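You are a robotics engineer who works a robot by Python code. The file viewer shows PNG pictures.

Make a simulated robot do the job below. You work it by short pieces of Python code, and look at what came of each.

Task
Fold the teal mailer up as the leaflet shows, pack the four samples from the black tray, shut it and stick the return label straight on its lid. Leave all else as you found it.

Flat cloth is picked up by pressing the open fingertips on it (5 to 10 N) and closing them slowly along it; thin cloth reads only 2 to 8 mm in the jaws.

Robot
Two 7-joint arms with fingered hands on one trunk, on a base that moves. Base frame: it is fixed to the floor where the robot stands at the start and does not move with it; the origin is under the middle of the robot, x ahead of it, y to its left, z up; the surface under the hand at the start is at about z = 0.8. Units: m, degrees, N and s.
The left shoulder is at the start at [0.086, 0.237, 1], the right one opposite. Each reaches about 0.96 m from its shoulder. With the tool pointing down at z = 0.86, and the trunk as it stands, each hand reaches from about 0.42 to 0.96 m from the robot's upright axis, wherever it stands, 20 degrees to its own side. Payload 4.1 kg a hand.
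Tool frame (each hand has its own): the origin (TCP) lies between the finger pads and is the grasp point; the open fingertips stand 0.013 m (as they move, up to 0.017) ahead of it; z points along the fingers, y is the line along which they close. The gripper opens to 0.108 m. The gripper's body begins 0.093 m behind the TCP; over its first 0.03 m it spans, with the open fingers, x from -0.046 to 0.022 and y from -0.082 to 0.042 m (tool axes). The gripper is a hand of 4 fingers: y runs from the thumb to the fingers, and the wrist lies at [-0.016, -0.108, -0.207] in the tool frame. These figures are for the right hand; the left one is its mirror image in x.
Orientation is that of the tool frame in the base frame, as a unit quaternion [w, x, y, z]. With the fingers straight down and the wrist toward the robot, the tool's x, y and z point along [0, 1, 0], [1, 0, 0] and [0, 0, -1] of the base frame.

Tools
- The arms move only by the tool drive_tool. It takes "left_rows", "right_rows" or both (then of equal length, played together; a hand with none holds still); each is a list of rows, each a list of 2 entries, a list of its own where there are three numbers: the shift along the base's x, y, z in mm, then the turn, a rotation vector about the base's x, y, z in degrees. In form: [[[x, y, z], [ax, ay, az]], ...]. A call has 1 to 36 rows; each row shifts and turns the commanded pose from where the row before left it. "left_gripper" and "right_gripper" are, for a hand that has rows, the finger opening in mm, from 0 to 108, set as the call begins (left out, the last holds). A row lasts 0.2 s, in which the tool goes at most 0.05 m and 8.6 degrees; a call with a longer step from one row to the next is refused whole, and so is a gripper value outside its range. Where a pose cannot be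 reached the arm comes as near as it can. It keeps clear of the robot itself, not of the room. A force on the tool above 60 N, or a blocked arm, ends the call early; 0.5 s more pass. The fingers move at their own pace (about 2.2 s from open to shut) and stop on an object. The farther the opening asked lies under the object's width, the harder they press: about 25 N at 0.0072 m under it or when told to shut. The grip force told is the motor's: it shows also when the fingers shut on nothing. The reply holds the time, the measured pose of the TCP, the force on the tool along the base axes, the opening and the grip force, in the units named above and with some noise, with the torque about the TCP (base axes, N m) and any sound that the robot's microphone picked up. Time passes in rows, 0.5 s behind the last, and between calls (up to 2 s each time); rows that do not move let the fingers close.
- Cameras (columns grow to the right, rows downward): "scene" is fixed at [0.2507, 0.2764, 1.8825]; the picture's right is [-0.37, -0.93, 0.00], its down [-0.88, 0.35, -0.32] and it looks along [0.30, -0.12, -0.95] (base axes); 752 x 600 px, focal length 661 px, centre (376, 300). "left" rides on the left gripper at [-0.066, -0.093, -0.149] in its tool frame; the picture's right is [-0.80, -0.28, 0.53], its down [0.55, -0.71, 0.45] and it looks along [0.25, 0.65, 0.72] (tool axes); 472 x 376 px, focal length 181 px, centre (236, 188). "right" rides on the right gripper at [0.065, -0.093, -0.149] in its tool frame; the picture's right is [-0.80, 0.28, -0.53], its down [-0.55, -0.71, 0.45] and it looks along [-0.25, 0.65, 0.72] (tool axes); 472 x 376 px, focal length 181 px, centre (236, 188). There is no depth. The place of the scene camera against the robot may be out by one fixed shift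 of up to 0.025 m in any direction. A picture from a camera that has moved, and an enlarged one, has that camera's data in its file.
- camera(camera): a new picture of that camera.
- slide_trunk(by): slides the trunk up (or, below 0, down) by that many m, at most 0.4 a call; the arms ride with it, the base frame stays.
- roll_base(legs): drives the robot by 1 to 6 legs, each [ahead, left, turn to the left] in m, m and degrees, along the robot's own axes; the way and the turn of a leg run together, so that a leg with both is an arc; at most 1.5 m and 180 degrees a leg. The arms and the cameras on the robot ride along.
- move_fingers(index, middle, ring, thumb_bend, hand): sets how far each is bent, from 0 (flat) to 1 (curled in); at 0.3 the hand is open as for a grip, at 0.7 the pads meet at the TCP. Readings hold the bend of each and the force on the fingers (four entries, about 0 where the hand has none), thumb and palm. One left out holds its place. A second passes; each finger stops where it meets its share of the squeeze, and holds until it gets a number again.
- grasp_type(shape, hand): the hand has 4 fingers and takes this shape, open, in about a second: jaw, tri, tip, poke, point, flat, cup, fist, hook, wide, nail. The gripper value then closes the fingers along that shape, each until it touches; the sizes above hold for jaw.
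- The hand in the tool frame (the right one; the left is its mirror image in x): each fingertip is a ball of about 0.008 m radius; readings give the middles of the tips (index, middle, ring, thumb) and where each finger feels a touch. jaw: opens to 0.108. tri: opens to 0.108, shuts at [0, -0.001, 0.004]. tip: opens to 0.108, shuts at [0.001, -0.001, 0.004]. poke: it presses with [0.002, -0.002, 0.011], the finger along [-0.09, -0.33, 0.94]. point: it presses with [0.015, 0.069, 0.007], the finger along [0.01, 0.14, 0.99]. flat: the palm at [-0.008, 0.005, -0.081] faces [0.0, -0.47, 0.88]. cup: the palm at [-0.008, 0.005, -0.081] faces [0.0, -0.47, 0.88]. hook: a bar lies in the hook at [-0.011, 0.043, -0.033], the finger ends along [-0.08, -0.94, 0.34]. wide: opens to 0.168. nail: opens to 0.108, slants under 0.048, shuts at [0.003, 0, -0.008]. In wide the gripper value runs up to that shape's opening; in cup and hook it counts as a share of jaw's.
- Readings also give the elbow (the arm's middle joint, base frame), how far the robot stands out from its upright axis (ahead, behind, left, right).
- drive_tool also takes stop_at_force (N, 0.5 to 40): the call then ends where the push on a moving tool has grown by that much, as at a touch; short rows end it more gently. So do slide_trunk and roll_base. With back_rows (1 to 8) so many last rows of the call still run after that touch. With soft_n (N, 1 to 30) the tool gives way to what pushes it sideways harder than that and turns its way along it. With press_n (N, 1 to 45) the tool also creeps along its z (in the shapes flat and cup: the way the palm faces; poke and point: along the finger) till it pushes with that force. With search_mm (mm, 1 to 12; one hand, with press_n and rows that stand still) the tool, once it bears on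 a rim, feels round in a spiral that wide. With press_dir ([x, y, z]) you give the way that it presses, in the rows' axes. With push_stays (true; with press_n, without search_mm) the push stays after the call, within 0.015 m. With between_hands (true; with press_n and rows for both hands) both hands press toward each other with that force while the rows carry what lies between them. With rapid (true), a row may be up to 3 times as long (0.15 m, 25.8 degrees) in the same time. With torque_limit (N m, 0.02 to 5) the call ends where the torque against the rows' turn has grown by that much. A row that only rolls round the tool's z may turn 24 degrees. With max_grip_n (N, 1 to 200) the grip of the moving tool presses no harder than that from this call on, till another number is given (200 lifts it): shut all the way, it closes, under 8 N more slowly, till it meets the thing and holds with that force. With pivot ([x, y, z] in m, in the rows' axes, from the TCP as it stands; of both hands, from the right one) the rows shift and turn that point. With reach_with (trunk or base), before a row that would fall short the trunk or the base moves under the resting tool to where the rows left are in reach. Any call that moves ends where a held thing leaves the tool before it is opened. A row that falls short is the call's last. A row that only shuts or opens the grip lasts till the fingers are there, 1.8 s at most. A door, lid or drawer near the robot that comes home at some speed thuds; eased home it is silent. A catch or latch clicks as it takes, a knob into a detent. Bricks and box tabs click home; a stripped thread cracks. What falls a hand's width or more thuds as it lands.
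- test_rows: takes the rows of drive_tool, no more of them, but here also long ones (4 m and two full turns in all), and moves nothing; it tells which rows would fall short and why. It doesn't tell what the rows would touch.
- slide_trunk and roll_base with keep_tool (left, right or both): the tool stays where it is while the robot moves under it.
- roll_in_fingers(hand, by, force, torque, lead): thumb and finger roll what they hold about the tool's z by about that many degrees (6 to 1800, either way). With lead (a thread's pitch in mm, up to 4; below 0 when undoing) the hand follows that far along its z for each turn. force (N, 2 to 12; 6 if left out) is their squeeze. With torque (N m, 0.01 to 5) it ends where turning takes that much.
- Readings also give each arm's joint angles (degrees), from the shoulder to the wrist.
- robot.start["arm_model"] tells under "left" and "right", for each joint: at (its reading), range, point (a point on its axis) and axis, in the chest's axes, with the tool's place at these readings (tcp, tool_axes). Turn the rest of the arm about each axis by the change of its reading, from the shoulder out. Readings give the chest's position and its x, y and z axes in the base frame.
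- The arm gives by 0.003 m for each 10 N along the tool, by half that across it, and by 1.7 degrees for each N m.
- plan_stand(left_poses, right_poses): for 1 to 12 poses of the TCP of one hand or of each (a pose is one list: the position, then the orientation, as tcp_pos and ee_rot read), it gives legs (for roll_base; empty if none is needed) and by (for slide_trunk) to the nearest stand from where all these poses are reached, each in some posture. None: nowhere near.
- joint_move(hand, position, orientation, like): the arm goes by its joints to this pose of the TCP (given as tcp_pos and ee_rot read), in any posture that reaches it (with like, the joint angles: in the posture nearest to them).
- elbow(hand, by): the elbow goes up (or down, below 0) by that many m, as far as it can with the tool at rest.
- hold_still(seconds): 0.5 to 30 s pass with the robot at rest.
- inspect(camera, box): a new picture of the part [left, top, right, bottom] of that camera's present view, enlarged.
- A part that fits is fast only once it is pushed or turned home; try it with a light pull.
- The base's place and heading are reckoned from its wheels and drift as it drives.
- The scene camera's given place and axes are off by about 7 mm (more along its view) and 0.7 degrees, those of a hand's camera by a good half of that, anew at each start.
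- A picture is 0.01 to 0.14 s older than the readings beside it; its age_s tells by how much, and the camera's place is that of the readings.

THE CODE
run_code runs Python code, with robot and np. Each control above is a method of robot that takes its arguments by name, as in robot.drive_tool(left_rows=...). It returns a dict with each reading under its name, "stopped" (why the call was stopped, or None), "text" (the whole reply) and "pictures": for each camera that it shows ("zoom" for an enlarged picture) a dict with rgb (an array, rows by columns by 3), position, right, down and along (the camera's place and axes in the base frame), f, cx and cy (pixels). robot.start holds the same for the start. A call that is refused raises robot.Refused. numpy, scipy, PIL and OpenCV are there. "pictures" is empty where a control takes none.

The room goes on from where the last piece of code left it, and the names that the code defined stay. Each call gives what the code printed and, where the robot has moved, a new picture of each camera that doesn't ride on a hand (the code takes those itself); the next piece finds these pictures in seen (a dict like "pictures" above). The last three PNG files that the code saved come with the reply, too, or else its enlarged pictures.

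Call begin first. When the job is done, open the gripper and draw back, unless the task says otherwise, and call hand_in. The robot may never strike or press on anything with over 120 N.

Request:
begin()

```text
The code runs in /workdir/runs/start0.
time: 0.0
left_tcp_pos: [0.5529, 0.3851, 0.9978]
left_ee_rot: [-0.001, 0.707, 0.707, 0.0]
left_contact_force: [0.3, 0.5, -0.5]
left_torque: [-0.01, -0.01, -0.01]
left_opening: 0.1072
left_gripper_force: 0.1
left_shape: jaw
left_bend: [0.3, 0.3, 0.3, 0.3]
left_finger forces: [0.1, 0.0, 0.1, 0.0, 0.0, 0.0]
left_fingertips: [[-0.0088, 0.0608, 0.0046], [0.0099, 0.0622, 0.0047], [0.0276, 0.0626, -0.0001], [0.0064, -0.0607, 0.0018]]
left_joint angles: [46.0, 70.4, -1.2, 126.0, 74.7, -108.5, 47.7]
left_elbow: [0.2731, 0.5715, 0.9589]
right_tcp_pos: [0.5577, -0.0725, 1.029]
right_ee_rot: [0.0, 0.707, 0.707, -0.002]
right_contact_force: [-0.2, 0.1, -0.2]
right_torque: [0.03, 0.01, -0.03]
right_opening: 0.1081
right_gripper_force: 0.1
right_shape: jaw
right_bend: [0.3, 0.3, 0.3, 0.3]
right_finger forces: [0.0, 0.0, 0.0, 0.0, 0.0, 0.0]
right_fingertips: [[0.0089, 0.0611, 0.0042], [-0.0104, 0.0617, 0.004], [-0.0279, 0.0619, -0.0005], [-0.007, -0.0617, 0.0021]]
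right_joint angles: [99.6, 53.4, -54.4, 103.8, -102.0, 99.8, -110.8]
right_elbow: [0.4082, -0.4077, 1.1473]
trunk travel left (down, up): [-0.5, 0.44]
robot x, y, heading: [0.0008, -0.005, -0.2]
stands out: [0.639, 0.289, 0.656, 0.479]
chest position: [0.003, 0.0015, 0.9944]
chest axes: [[1.0, 0.0, -0.0039], [0.0, 1.0, -0.0011], [0.0039, 0.0011, 1.0]]
at 0 s; pictures: scene
```

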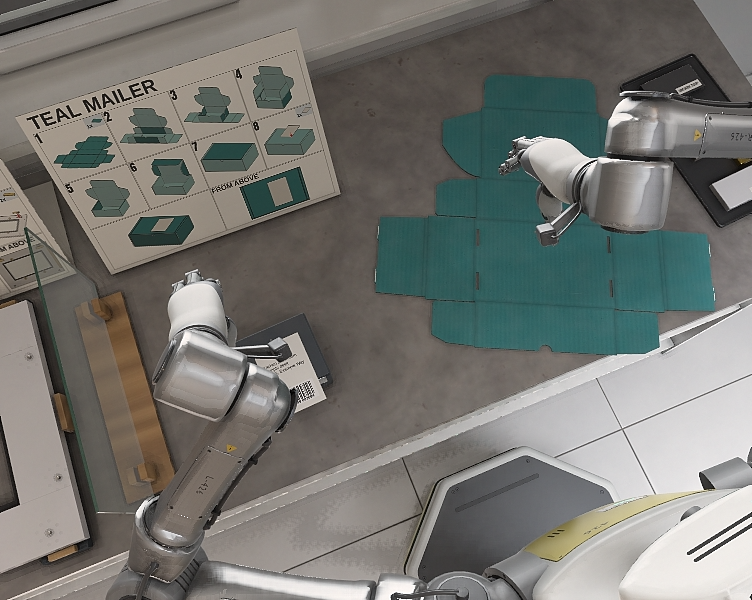

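```python
from PIL import Image
import os
print(os.getcwd())
print(robot.start.keys())
def save(p,name,scale=1):
    im=Image.fromarray(p['rgb'])
    if scale!=1: im=im.resize((int(im.width*scale),int(im.height*scale)),Image.LANCZOS)
    im.save(name)
r=robot.inspect(camera='scene',box=[10,20,350,285]); save(r['pictures']['zoom'],'a.png',1.5)
print({k:v for k,v in r['pictures']['zoom'].items() if k!='rgb'}, r['pictures']['zoom']['rgb'].shape)
r=robot.inspect(camera='scene',box=[40,80,190,200]); save(r['pictures']['zoom'],'b.png',1.5)
r=robot.inspect(camera='scene',box=[170,45,330,175]); save(r['pictures']['zoom'],'c.png',1.5)
print(robot.start['arm_model'])
```

```text
/workdir/runs/start0
dict_keys(['stopped', 'text', 'time', 'left_tcp_pos', 'left_ee_rot', 'left_contact_force', 'left_torque', 'left_opening', 'left_gripper_force', 'left_shape', 'left_bend', 'left_finger forces', 'left_fingertips', 'left_joint angles', 'left_elbow', 'right_tcp_pos', 'right_ee_rot', 'right_contact_force', 'right_torque', 'right_opening', 'right_gripper_force', 'right_shape', 'right_bend', 'right_finger forces', 'right_fingertips', 'right_joint angles', 'right_elbow', 'trunk travel left (down, up)', 'robot x, y, heading', 'stands out', 'chest position', 'chest axes', 'pictures', 'arm_model'])
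{'position': array([0.2507, 0.2764, 1.8825]), 'right': array([-0.3659, -0.9306,  0.    ]), 'down': array([-0.8826,  0.3471, -0.3171]), 'along': array([ 0.2951, -0.116 , -0.9484]), 'f': 1462.2, 'cx': 809.5, 'cy': 626.2, 'age_s': 0.045} (600, 752, 3)
{'left': {'at': [45.96, 70.44, -1.16, 126.03, 74.75, -108.49, 47.66], 'range': [[-66.0, 170.0], [-23.0, 147.0], [-147.0, 147.0], [2.0, 144.0], [-164.0, 164.0], [-115.0, 115.0], [-172.0, 172.0]], 'point': [[0.0661, 0.1646, 0.0007], [0.0817, 0.2362, 0.0072], [0.1312, 0.3383, -0.0109], [0.2689, 0.5694, -0.032], [0.3263, 0.5139, 0.044], [0.4355, 0.4002, 0.2166], [0.4689, 0.4003, 0.1729]], 'axis': [[0.0012, -0.955, -0.2965], [0.6925, -0.2132, 0.6892], [-0.4308, -0.8885, 0.158], [0.5646, -0.4019, -0.7209], [-0.316, 0.7017, -0.6386], [-0.5871, -0.6733, -0.4493], [-0.6066, -0.0015, 0.795]], 'slides': [False, False, False, False, False, False, False], 'tcp': [0.545, 0.3844, 0.0103], 'tool_axes': [[-0.0007, 1.0, 0.0014], [1.0, 0.0007, 0.006], [0.006, 0.0014, -1.0]]}, 'right': {'at': [99.63, 53.4, -54.41, 103.81, -101.96, 99.77, -110.76], 'range': [[-66.0, 170.0], [-23.0, 147.0], [-147.0, 147.0], [2.0, 144.0], [-164.0, 164.0], [-115.0, 115.0], [-172.0, 172.0]], 'point': [[0.0661, -0.1667, 0.0004], [0.0875, -0.2328, 0.0246], [0.1787, -0.2931, 0.0598], [0.4034, -0.4079, 0.1555], [0.449, -0.3205, 0.2048], [0.4397, -0.0906, 0.2459], [0.4731, -0.0905, 0.2022]], 'axis': [[-0.0011, -0.9557, 0.2945], [0.1709, -0.2903, -0.9415], [0.7943, -0.5248, 0.306], [-0.4782, -0.2295, 0.8477], [0.1742, 0.9213, 0.3477], [-0.743, 0.3547, -0.5676], [0.6073, 0.0008, -0.7945]], 'slides': [False, False, False, False, False, False, False], 'tcp': [0.5493, -0.0742, 0.0397], 'tool_axes': [[-0.0003, 1.0, 0.0008], [1.0, 0.0002, 0.0069], [0.0069, 0.0008, -1.0]]}}
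at 0 s; pictures: a.png, b.png, c.png
```

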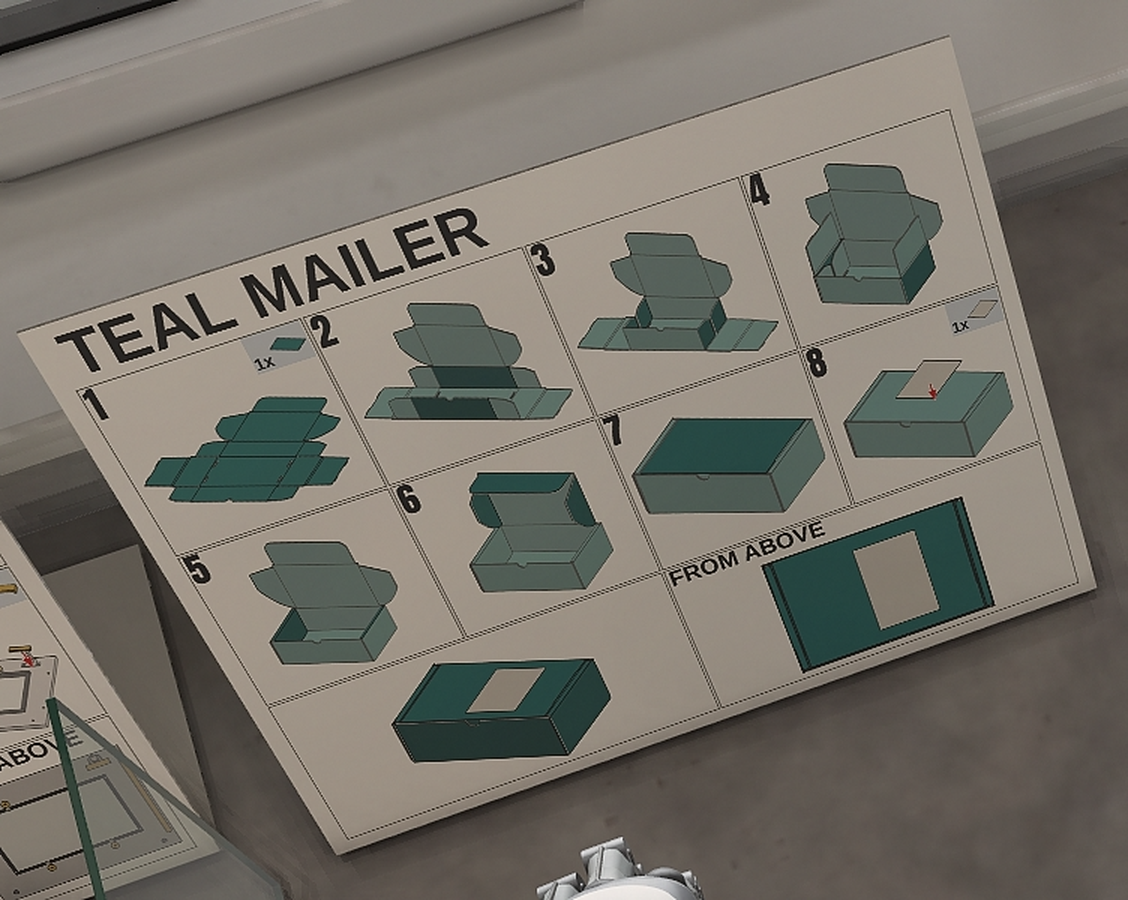

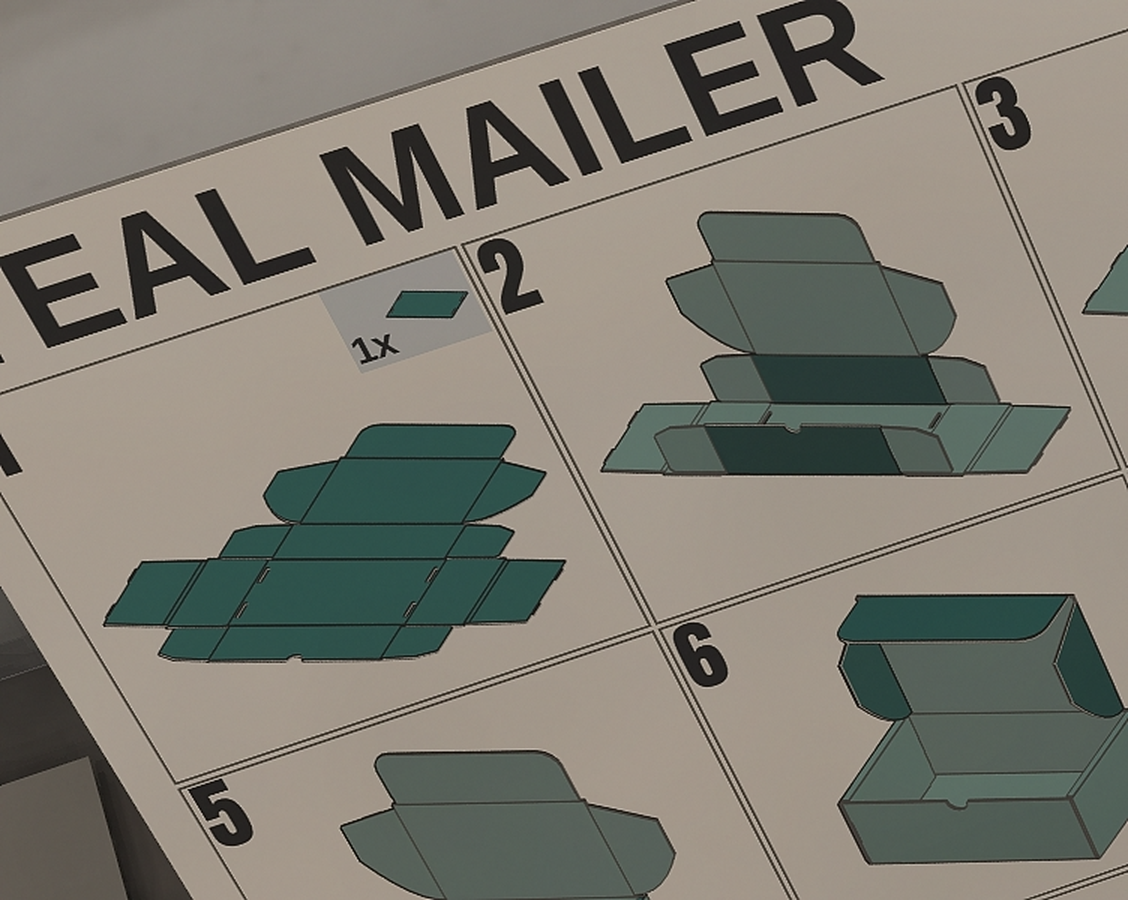

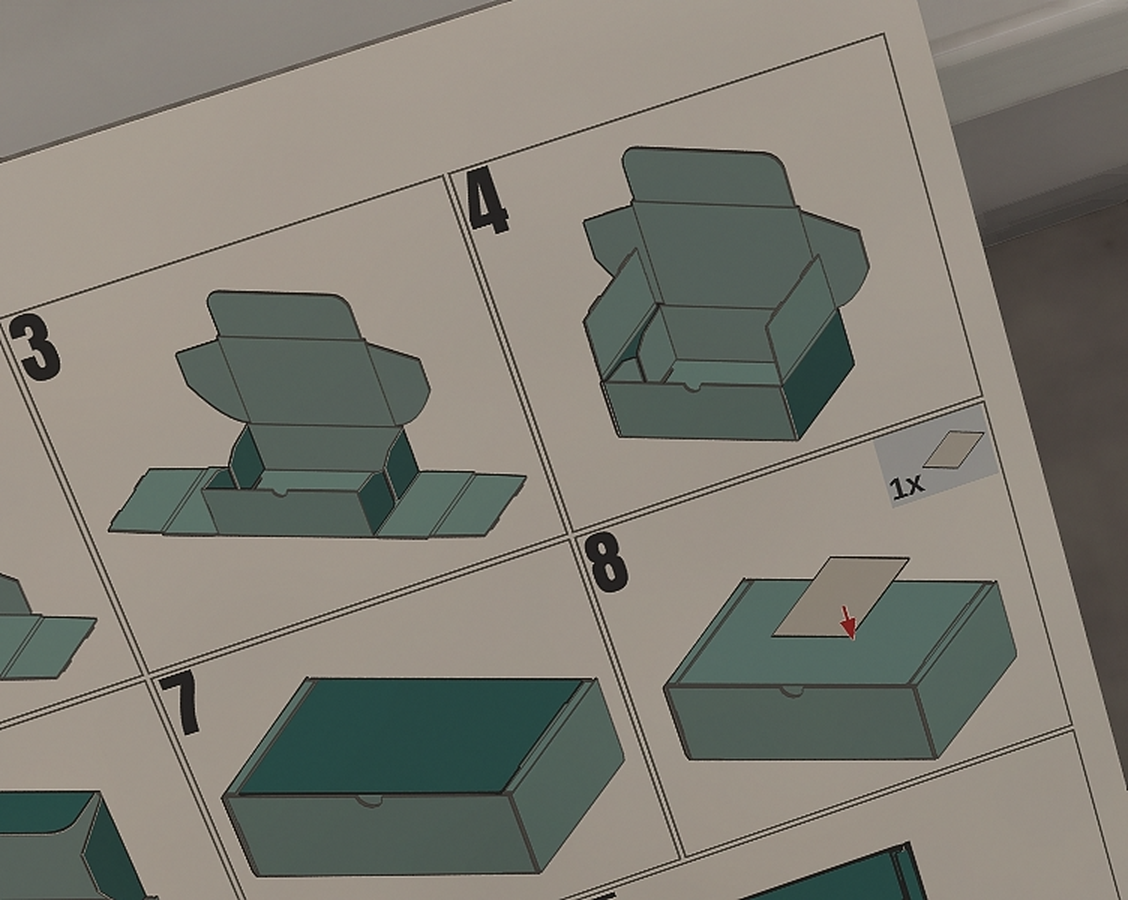

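```python
r=robot.inspect(camera='scene',box=[360,50,740,370]); save(r['pictures']['zoom'],'a.png',1.5)
r=robot.inspect(camera='scene',box=[580,30,752,250]); save(r['pictures']['zoom'],'b.png',1.5)
r=robot.inspect(camera='scene',box=[220,290,370,430]); save(r['pictures']['zoom'],'c.png',1.5)
```

```text
at 0 s; pictures: a.png, b.png, c.png
```

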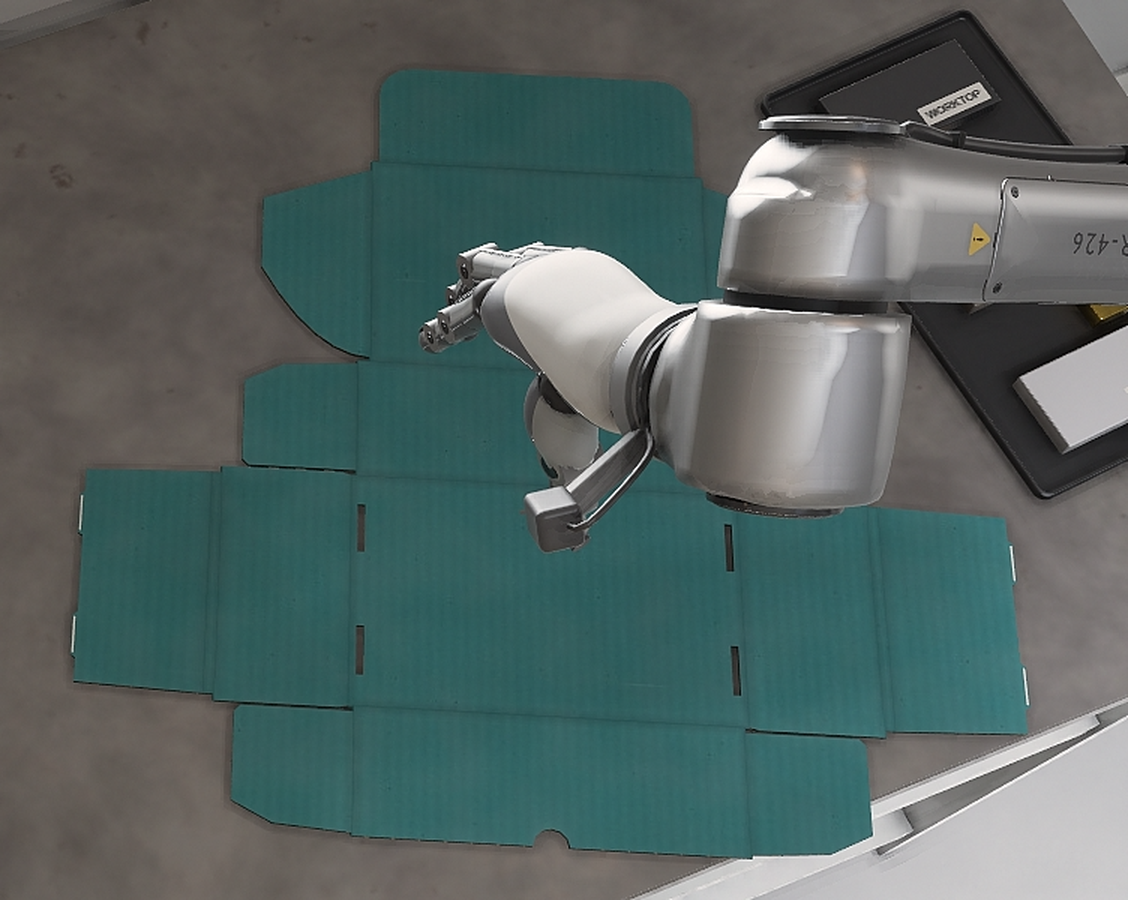

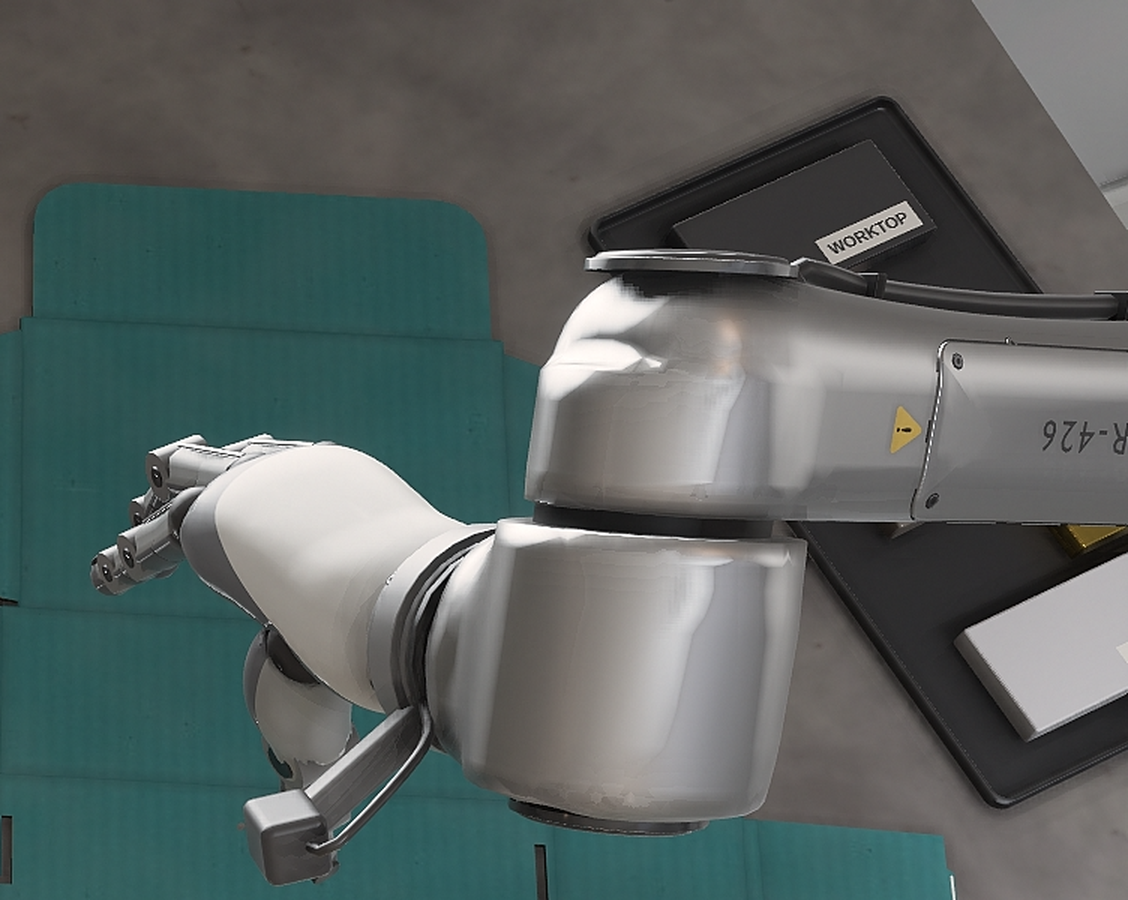

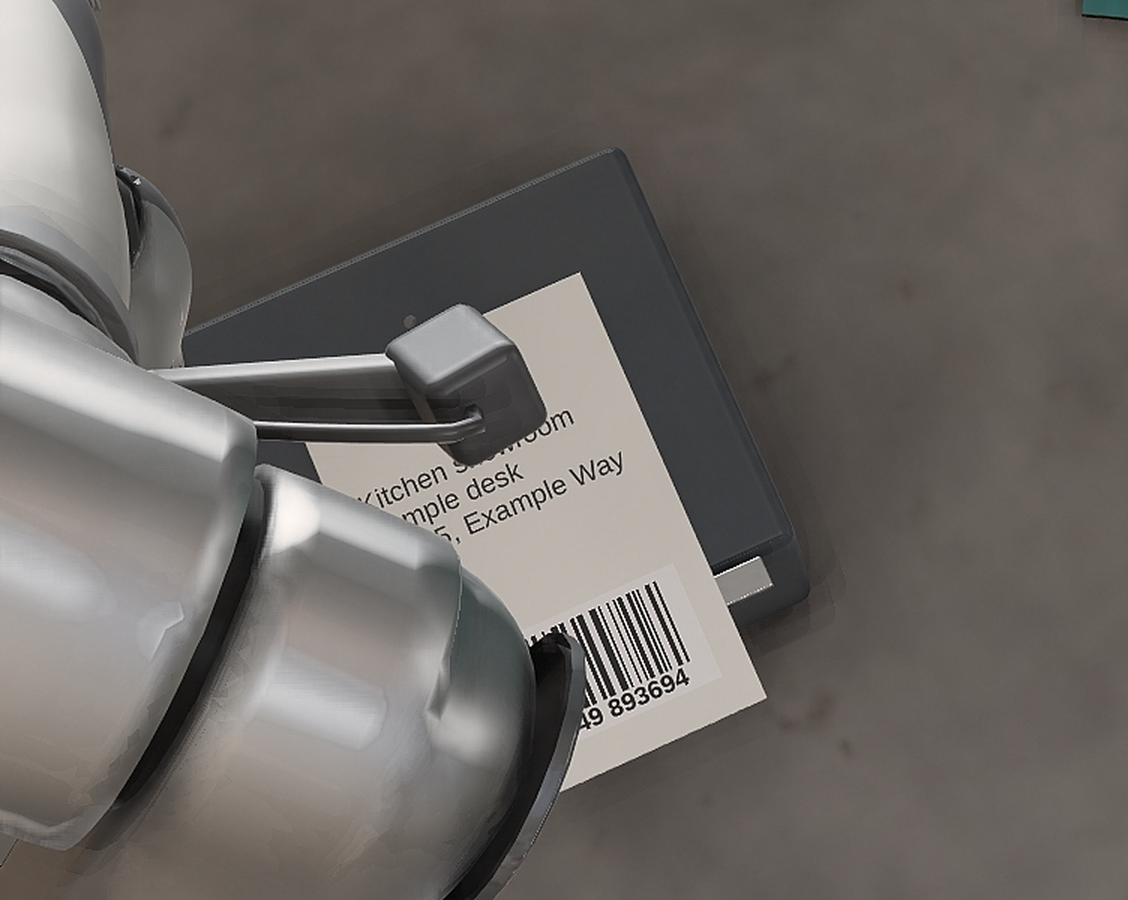

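```python
r=robot.camera(camera='left'); save(r['pictures']['left'],'a.png',2)
r=robot.camera(camera='right'); save(r['pictures']['right'],'b.png',2)
r=robot.inspect(camera='scene',box=[80,150,330,275]); save(r['pictures']['zoom'],'c.png',1.5)
```

```text
at 0 s; pictures: a.png, b.png, c.png
```

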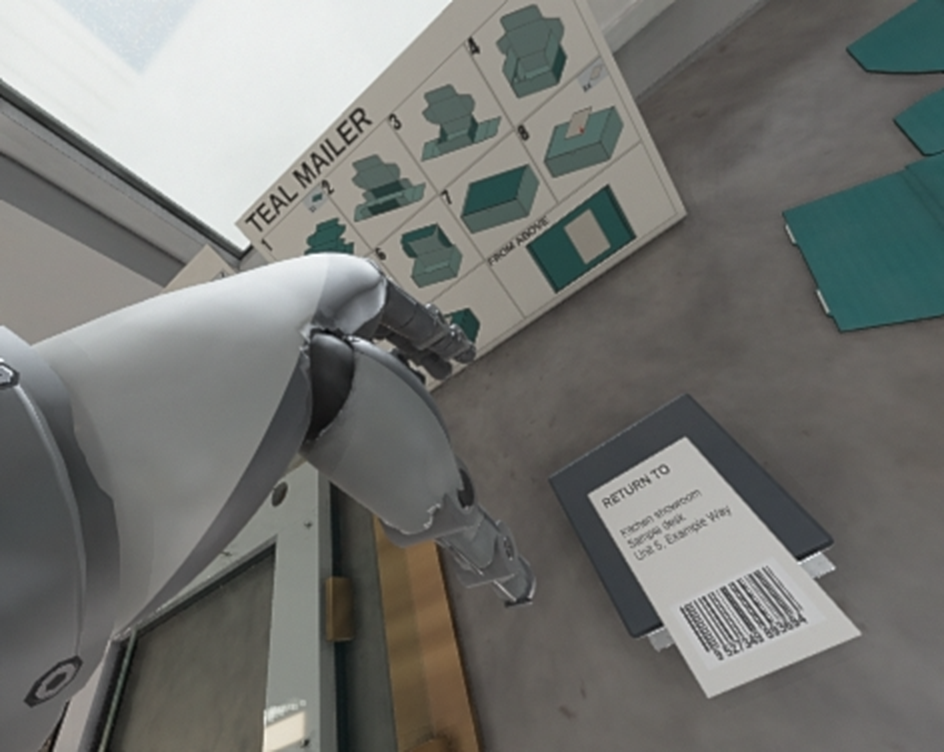

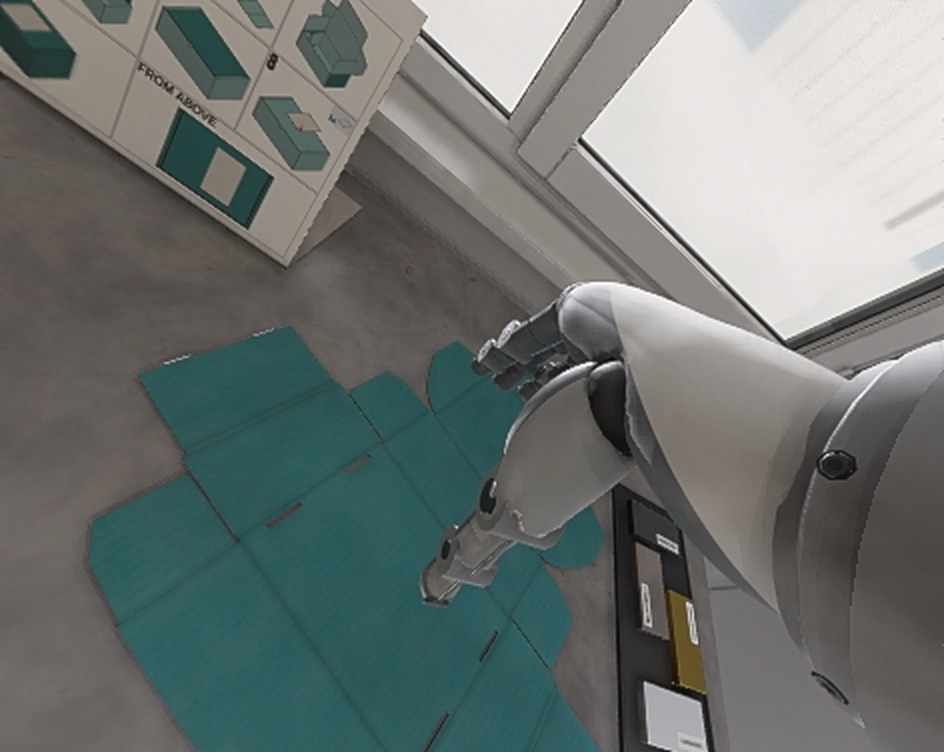

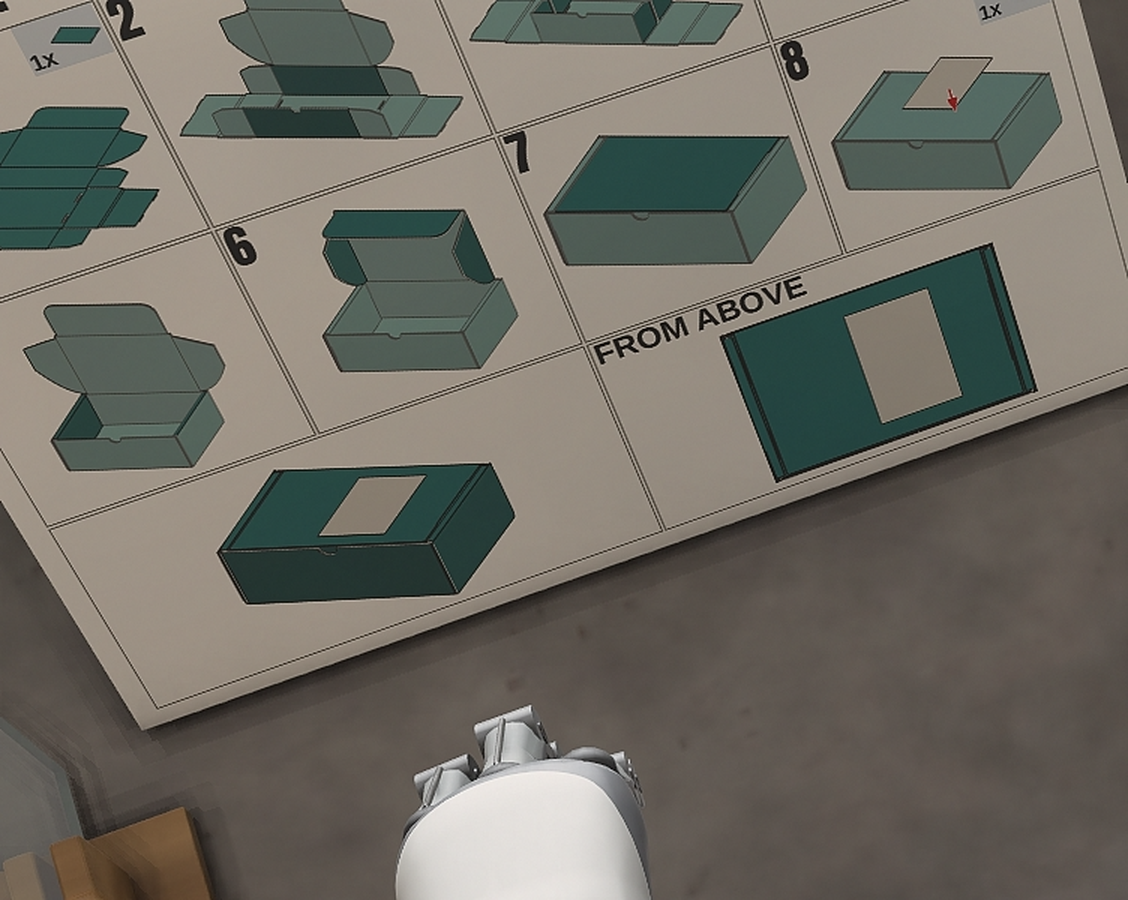

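```python
from scipy.spatial.transform import Rotation as Rot
import cv2, time
np.set_printoptions(precision=4,suppress=True,linewidth=160)
def q2R(q): return Rot.from_quat([q[1],q[2],q[3],q[0]])
def R2q(R):
    q=R.as_quat(); return [float(q[3]),float(q[0]),float(q[1]),float(q[2])]
def ray(p,u,v):
    d=np.array(p['along'])+(u-p['cx'])/p['f']*np.array(p['right'])+(v-p['cy'])/p['f']*np.array(p['down'])
    return np.array(p['position']),d
def onz(p,u,v,z):
    o,d=ray(p,u,v); return o+d*(z-o[2])/d[2]
def proj(p,X):
    d=np.array(X)-np.array(p['position']); a=d@np.array(p['along'])
    return np.array([p['cx']+p['f']*(d@np.array(p['right']))/a,p['cy']+p['f']*(d@np.array(p['down']))/a])
S0=robot.start['pictures']['scene']
for n,(u,v) in dict(bl=(479,219),br=(611,226),fl=(477,302),fr=(612,310),label=(326,399),edge1=(250,500),edge2=(660,335),lidtop=(540,75)).items():
    print(n,onz(S0,u,v,0.8))
ST=dict(robot.start)
print(robot.test_rows(right_rows=[[[-100,-350,60],[0,0,0]]])['text'])
```

```text
bl [ 0.6628 -0.0848  0.8   ]
br [ 0.5635 -0.2995  0.8   ]
fl [ 0.5204 -0.0168  0.8   ]
fr [ 0.4223 -0.2266  0.8   ]
label [0.4579 0.2833 0.8   ]
edge1 [0.3521 0.4489 0.8   ]
edge2 [ 0.353  -0.2815  0.8   ]
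lidtop [ 0.9008 -0.3225  0.8   ]
every row is in reach
right fingertips at the last pose, as now bent (base frame): [[0.517, -0.414, 1.085], [0.518, -0.433, 1.085], [0.518, -0.451, 1.089], [0.395, -0.43, 1.087]]
at 0 s; pictures: scene
```

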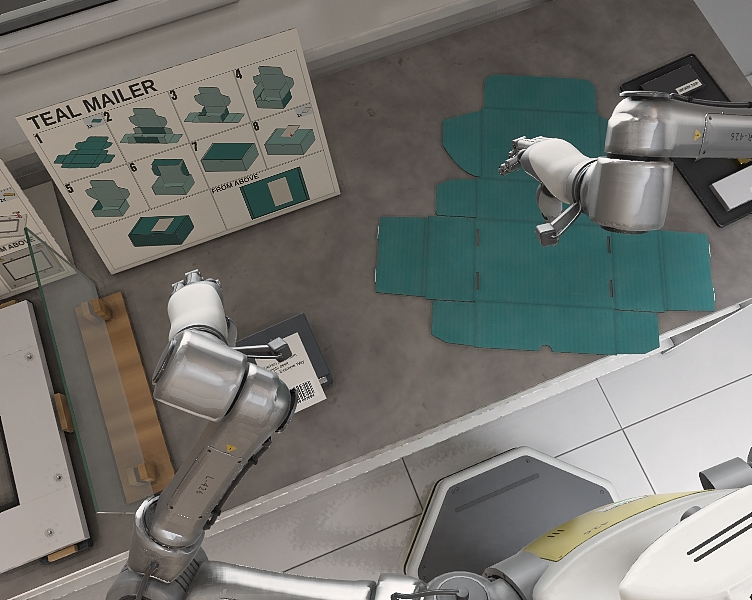

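```python
def upd(r):
    global ST
    for k,v in r.items():
        if k not in('pictures',): ST[k]=v
    return r
def pose(h): return np.array(ST[h+'_tcp_pos'],float), q2R(ST[h+'_ee_rot'])
def brief(r=None,hands=('left','right')):
    r=r or ST
    if r.get('stopped'): print('STOPPED:',r['stopped'])
    for h in hands:
        print(h,'p',np.array(ST[h+'_tcp_pos']),'F',ST[h+'_contact_force'],'open',ST[h+'_opening'],'g',ST[h+'_gripper_force'],'ff',ST[h+'_finger forces'],'J',np.round(ST[h+'_joint angles']).astype(int).tolist())
    extra=[l for l in r.get('text','').split('\n') if not l.startswith(('left_','right_','time','trunk travel','robot x','stands out','chest','at '))]
    if extra: print('   >>',' | '.join(extra))
def seg_rows(p0,R0,p1,R1,n):
    dp=(np.array(p1)-p0)/n*1000; dr=np.degrees((R1*R0.inv()).as_rotvec())/n
    return [[dp.tolist(),dr.tolist()] for _ in range(n)]
def nrows(p0,R0,p1,R1,step=0.03,astep=7):
    return max(1,int(np.ceil(max(np.linalg.norm(np.array(p1)-p0)/step,np.degrees((R1*R0.inv()).magnitude())/astep))))
r=upd(robot.drive_tool(right_rows=[[[-20,-40,6],[0,0,0]]]*10)); brief(r)
print(r['text'])
```

```text
left p [0.5533 0.3856 0.9991] F [0.0, -1.2, -0.4] open 0.1072 g 0.0 ff [0.0, 0.1, 0.0, 0.0, 0.0, 0.0] J [46, 70, -2, 126, 75, -108, 48]
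right p [ 0.357  -0.4734  1.0894] F [-0.2, 0.2, -0.1] open 0.1081 g 0.1 ff [0.0, 0.1, 0.1, 0.0, 0.1, 0.0] J [85, 131, -56, 110, -63, 79, -173]
   >> right joints allow a turn about the tool's z of: [130.0, 0.0]
time: 3.1
left_tcp_pos: [0.5533, 0.3856, 0.9991]
left_ee_rot: [-0.001, 0.707, 0.707, -0.001]
left_contact_force: [0.0, -1.2, -0.4]
left_torque: [0.03, -0.01, 0.02]
left_opening: 0.1072
left_gripper_force: 0.0
left_shape: jaw
left_bend: [0.3, 0.3, 0.3, 0.3]
left_finger forces: [0.0, 0.1, 0.0, 0.0, 0.0, 0.0]
left_fingertips: [[-0.0088, 0.0608, 0.0046], [0.0099, 0.0622, 0.0047], [0.0276, 0.0626, -0.0001], [0.0064, -0.0607, 0.0018]]
left_joint angles: [46.3, 70.3, -1.5, 125.6, 74.7, -108.5, 47.5]
left_elbow: [0.2753, 0.5679, 0.9569]
right_tcp_pos: [0.357, -0.4734, 1.0894]
right_ee_rot: [0.0, 0.707, 0.707, -0.002]
right_contact_force: [-0.2, 0.2, -0.1]
right_torque: [0.01, -0.02, 0.0]
right_opening: 0.1081
right_gripper_force: 0.1
right_shape: jaw
right_bend: [0.3, 0.3, 0.3, 0.3]
right_finger forces: [0.0, 0.1, 0.1, 0.0, 0.1, 0.0]
right_fingertips: [[0.0089, 0.0611, 0.0042], [-0.0104, 0.0617, 0.004], [-0.0279, 0.0619, -0.0005], [-0.007, -0.0617, 0.0021]]
right_joint angles: [84.9, 131.4, -56.0, 110.0, -62.8, 78.8, -172.7]
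right_elbow: [-0.0391, -0.5688, 1.1458]
right joints allow a turn about the tool's z of: [130.0, 0.0]
trunk travel left (down, up): [-0.5, 0.44]
robot x, y, heading: [0.0008, -0.005, -0.2]
stands out: [0.635, 0.289, 0.654, 0.645]
chest position: [0.0014, 0.0004, 0.9917]
chest axes: [[1.0, -0.0001, -0.0022], [0.0001, 1.0, 0.0002], [0.0022, -0.0002, 1.0]]
at 3 s; pictures: scene
```

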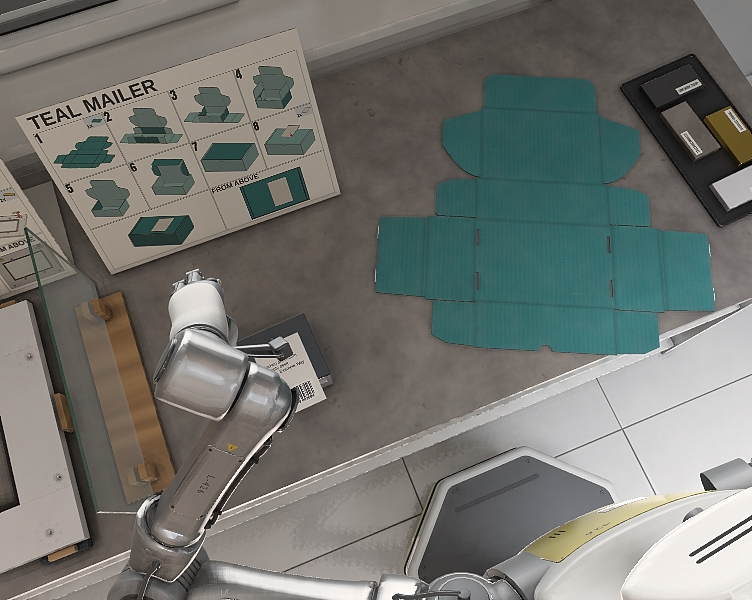

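```python
from PIL import ImageDraw
def rect(p,org,ang,urange,vrange,z,res=0.0005,grid=0.05):
    # top view; image right = e_u (mailer right), image up = e_v (away)
    a=np.radians(ang); ev=np.array([np.cos(a),np.sin(a),0]); eu=np.array([np.sin(a),-np.cos(a),0])
    us=np.arange(urange[0],urange[1],res); vs=np.arange(vrange[1],vrange[0],-res)
    U,V=np.meshgrid(us,vs)
    X=np.array([org[0],org[1],z])+U[...,None]*eu+V[...,None]*ev
    d=X-np.array(p['position']); al=d@np.array(p['along'])
    mx=(p['cx']+p['f']*(d@np.array(p['right']))/al).astype(np.float32); my=(p['cy']+p['f']*(d@np.array(p['down']))/al).astype(np.float32)
    mx[al<=0]=-1
    im=Image.fromarray(cv2.remap(p['rgb'],mx-0.5,my-0.5,cv2.INTER_CUBIC))
    dr=ImageDraw.Draw(im)
    if grid:
        for u in np.arange(np.ceil(urange[0]/grid)*grid,urange[1],grid):
            x=(u-urange[0])/res; dr.text((x+2,2),'%d'%round(u*1000),fill=(255,255,0))
            for v in np.arange(np.ceil(vrange[0]/grid)*grid,vrange[1],grid):
                y=(vrange[1]-v)/res; dr.line([x-4,y,x+4,y],fill=(255,255,0)); dr.line([x,y-4,x,y+4],fill=(255,255,0))
        for v in np.arange(np.ceil(vrange[0]/grid)*grid,vrange[1],grid):
            y=(vrange[1]-v)/res; dr.text((2,y+2),'%d'%round(v*1000),fill=(255,255,0))
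    return im
Z1=robot.inspect(camera='scene',box=[360,50,740,370])['pictures']['zoom']
rect(Z1,[0.542,-0.157],-24.9,(-0.33,0.33),(-0.19,0.38),0.803).save('a.png')
Z2=robot.inspect(camera='scene',box=[600,40,752,240])['pictures']['zoom']
save(Z2,'b.png',1.5)
Z3=robot.inspect(camera='scene',box=[365,200,505,312])['pictures']['zoom']
save(Z3,'c.png',1.5)
```

```text
at 3 s; pictures: a.png, b.png, c.png
```

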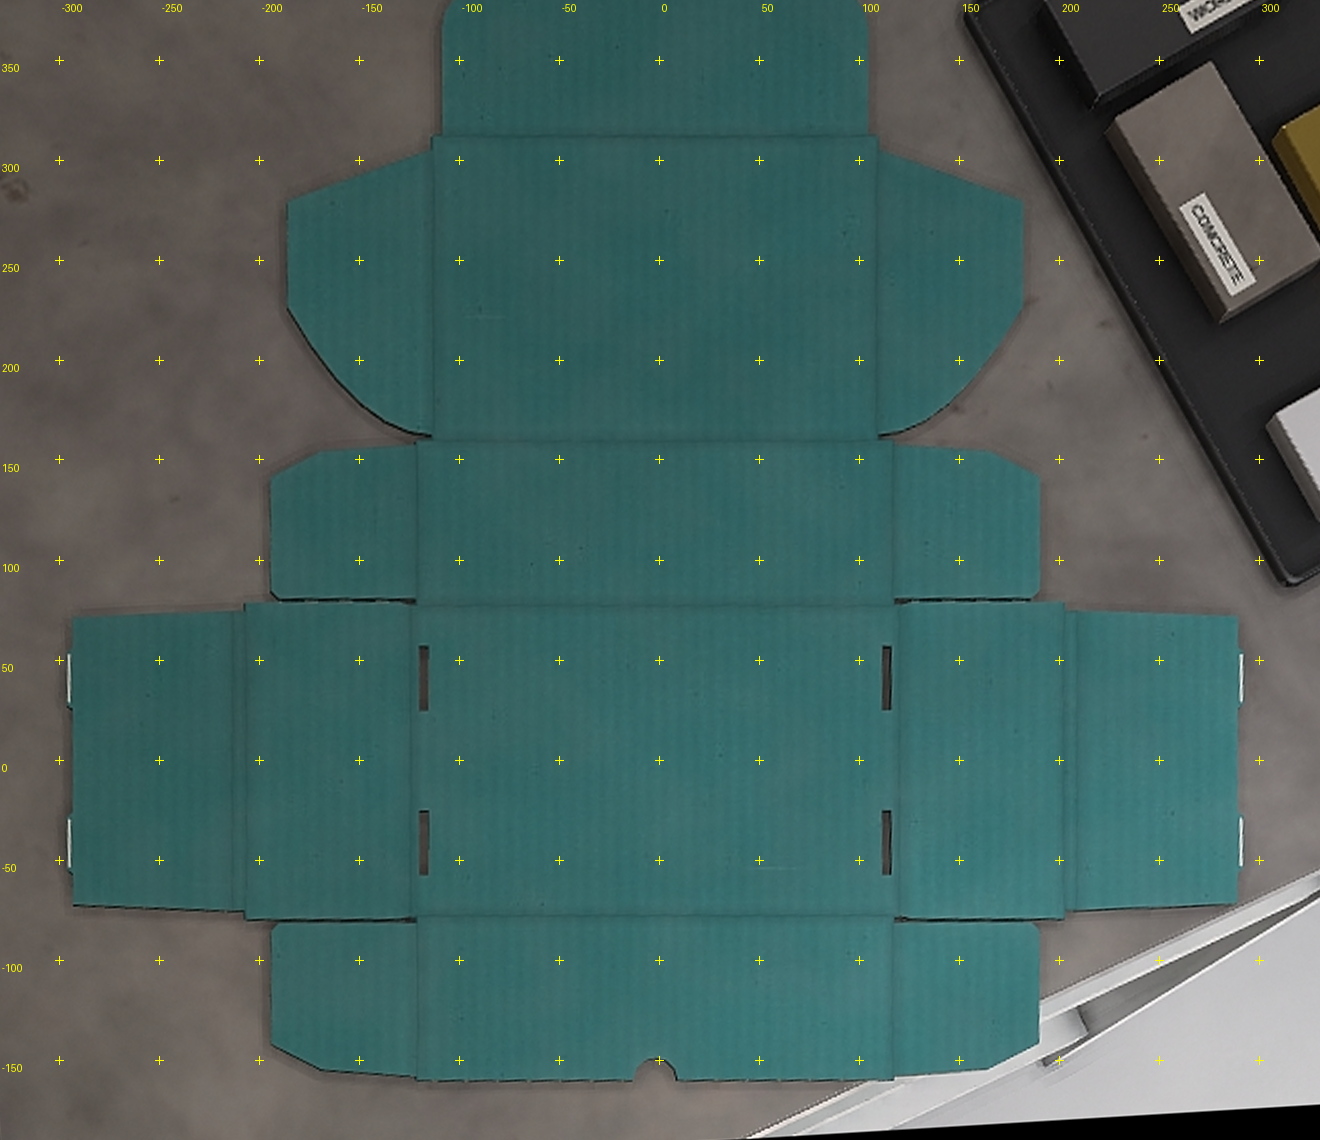

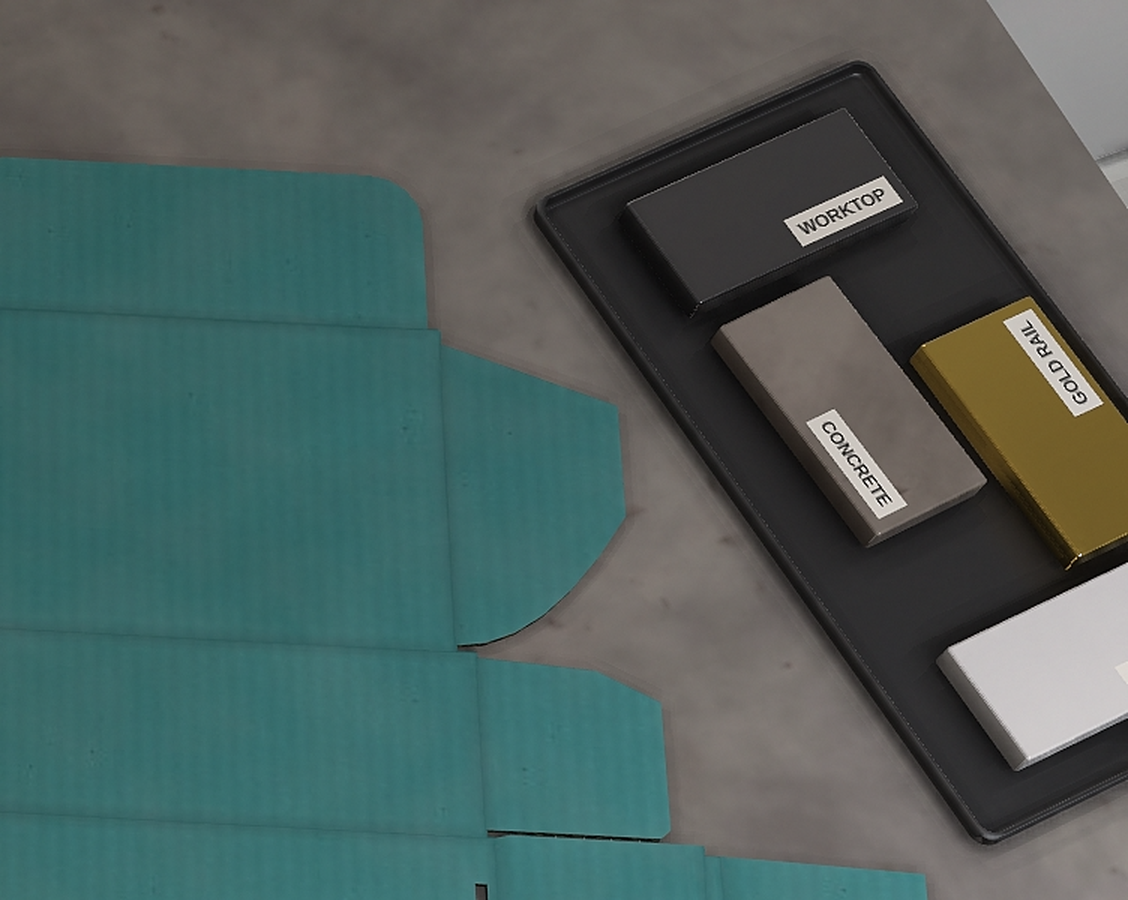

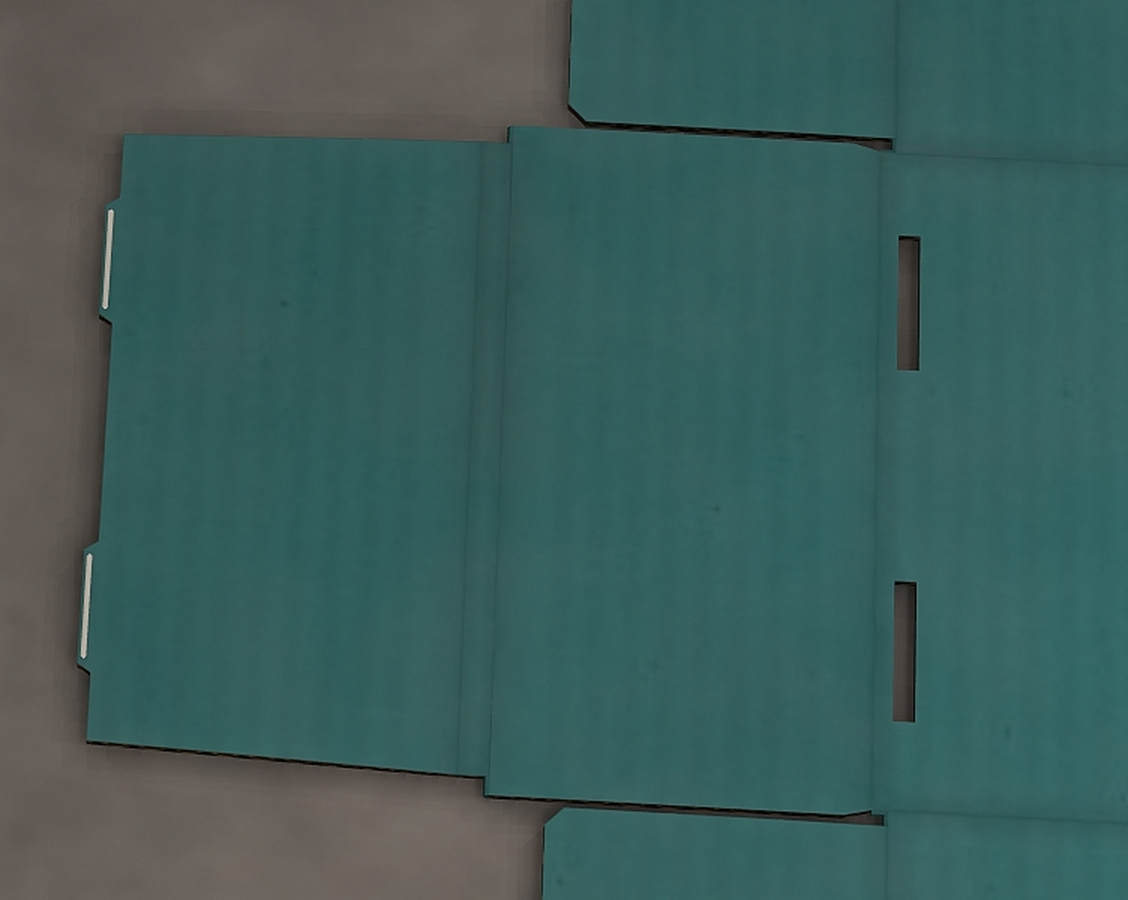

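```python
AM=robot.start['arm_model']
def fk(h,J,full=False):
    m=AM[h]; R=np.eye(3); t=np.zeros(3); pts=[];axs=[]
    for i in range(7):
        a=np.array(m['axis'][i]); a=a/np.linalg.norm(a); p=np.array(m['point'][i])
        pts.append(R@p+t); axs.append(R@a)
        Ri=Rot.from_rotvec(a*np.radians(J[i]-m['at'][i])).as_matrix()
        t=R@(p-Ri@p)+t; R=R@Ri
    P=R@np.array(m['tcp'])+t; A=R@np.array(m['tool_axes']).T
    return (P,A,np.array(pts),np.array(axs)) if full else (P,A)
def chest(): return np.array(ST['chest position']),np.array(ST['chest axes']).T
c,C=chest()
for h in('left','right'):
    P,A=fk(h,ST[h+'_joint angles']); print(c+C@P,ST[h+'_tcp_pos']); print(C@A)
for sh in ['nail','poke','point','tip','hook','flat']:
    r=upd(robot.grasp_type(shape=sh,hand='left')); print(sh,r['left_opening'],r['left_bend'],r['left_fingertips'])
r=upd(robot.grasp_type(shape='nail',hand='left'))
for g in (60,48,36,24,12,0):
    r=upd(robot.drive_tool(left_rows=[[[0,0,0],[0,0,0]]]*2,left_gripper=g)); print(g,r['left_opening'],r['left_bend'],r['left_fingertips'])
    if g==36:
        z=robot.inspect(camera='left',box=[150,130,330,300])['pictures']['zoom']; save(z,'a.png',2)
```

```text
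[0.5484 0.3846 1.001 ] [0.5533, 0.3856, 0.9991]
[[-0.      1.      0.0011]
 [ 1.      0.      0.0003]
 [ 0.0003  0.0011 -1.    ]]
[ 0.3511 -0.4751  1.0903] [0.357, -0.4734, 1.0894]
[[ 0.0002  1.      0.0012]
 [ 1.     -0.0003 -0.0001]
 [-0.0001  0.0012 -1.    ]]
nail 0.1009 [0.31, 0.92, 0.92, 0.31] [[-0.001, 0.0613, 0.0028], [0.0089, -0.0046, -0.0491], [0.0279, -0.0077, -0.0552], [0.0064, -0.0607, 0.0018]]
poke 0.0 [0.68, 0.9, 0.93, 1.0] [[-0.002, 0.0071, 0.0051], [0.0092, -0.0037, -0.0458], [0.0275, -0.0084, -0.0563], [-0.0067, 0.0009, -0.0418]]
point 0.0 [0.27, 0.96, 0.98, 0.95] [[-0.0151, 0.0686, -0.0013], [0.011, -0.009, -0.0549], [0.026, -0.011, -0.0644], [-0.0109, 0.0365, -0.0289]]
tip 0.0996 [0.31, 0.93, 0.96, 0.32] [[0.0003, 0.0612, 0.0032], [0.0104, -0.0042, -0.0506], [0.0272, -0.0075, -0.0606], [0.0075, -0.0564, 0.0029]]
hook 0.04 [0.41, 0.51, 0.53, 0.78] [[-0.0101, 0.0537, -0.0123], [0.0114, 0.0411, -0.0099], [0.0313, 0.0365, -0.0135], [-0.0129, 0.0466, -0.0255]]
flat 0.1038 [0.01, 0.02, 0.04, 0.32] [[-0.0131, 0.1027, -0.0252], [0.0113, 0.1109, -0.0181], [0.0352, 0.1002, -0.0219], [-0.0142, 0.054, -0.0291]]
60 0.0598 [0.5, 0.93, 0.95, 0.39] [[0.0, 0.0369, -0.0019], [0.0103, -0.0038, -0.0509], [0.0269, -0.008, -0.0593], [0.0029, -0.0374, -0.0029]]
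48 0.0475 [0.58, 0.93, 0.95, 0.28] [[-0.0013, 0.0307, -0.0086], [0.0086, -0.0043, -0.0515], [0.0271, -0.0084, -0.0599], [0.0022, -0.0325, -0.0085]]
36 0.0353 [0.64, 0.93, 0.95, 0.29] [[-0.0005, 0.0251, -0.0066], [0.0086, -0.0043, -0.0515], [0.0271, -0.0084, -0.0599], [0.0012, -0.0264, -0.0094]]
24 0.0231 [0.7, 0.93, 0.95, 0.29] [[-0.0015, 0.0206, -0.006], [0.0099, -0.0042, -0.0511], [0.027, -0.0082, -0.0591], [-0.0001, -0.0207, -0.0095]]
12 0.0107 [0.72, 0.93, 0.95, 0.3] [[-0.0033, 0.0125, -0.0073], [0.0088, -0.0039, -0.0523], [0.0268, -0.0075, -0.0596], [-0.0013, -0.0135, -0.0088]]
0 0.0 [0.74, 0.96, 0.98, 0.27] [[-0.0038, 0.0041, -0.0085], [0.0095, -0.0036, -0.0564], [0.0268, -0.0077, -0.0652], [-0.0029, -0.0055, -0.0105]]
at 20 s; pictures: scene, a.png
```

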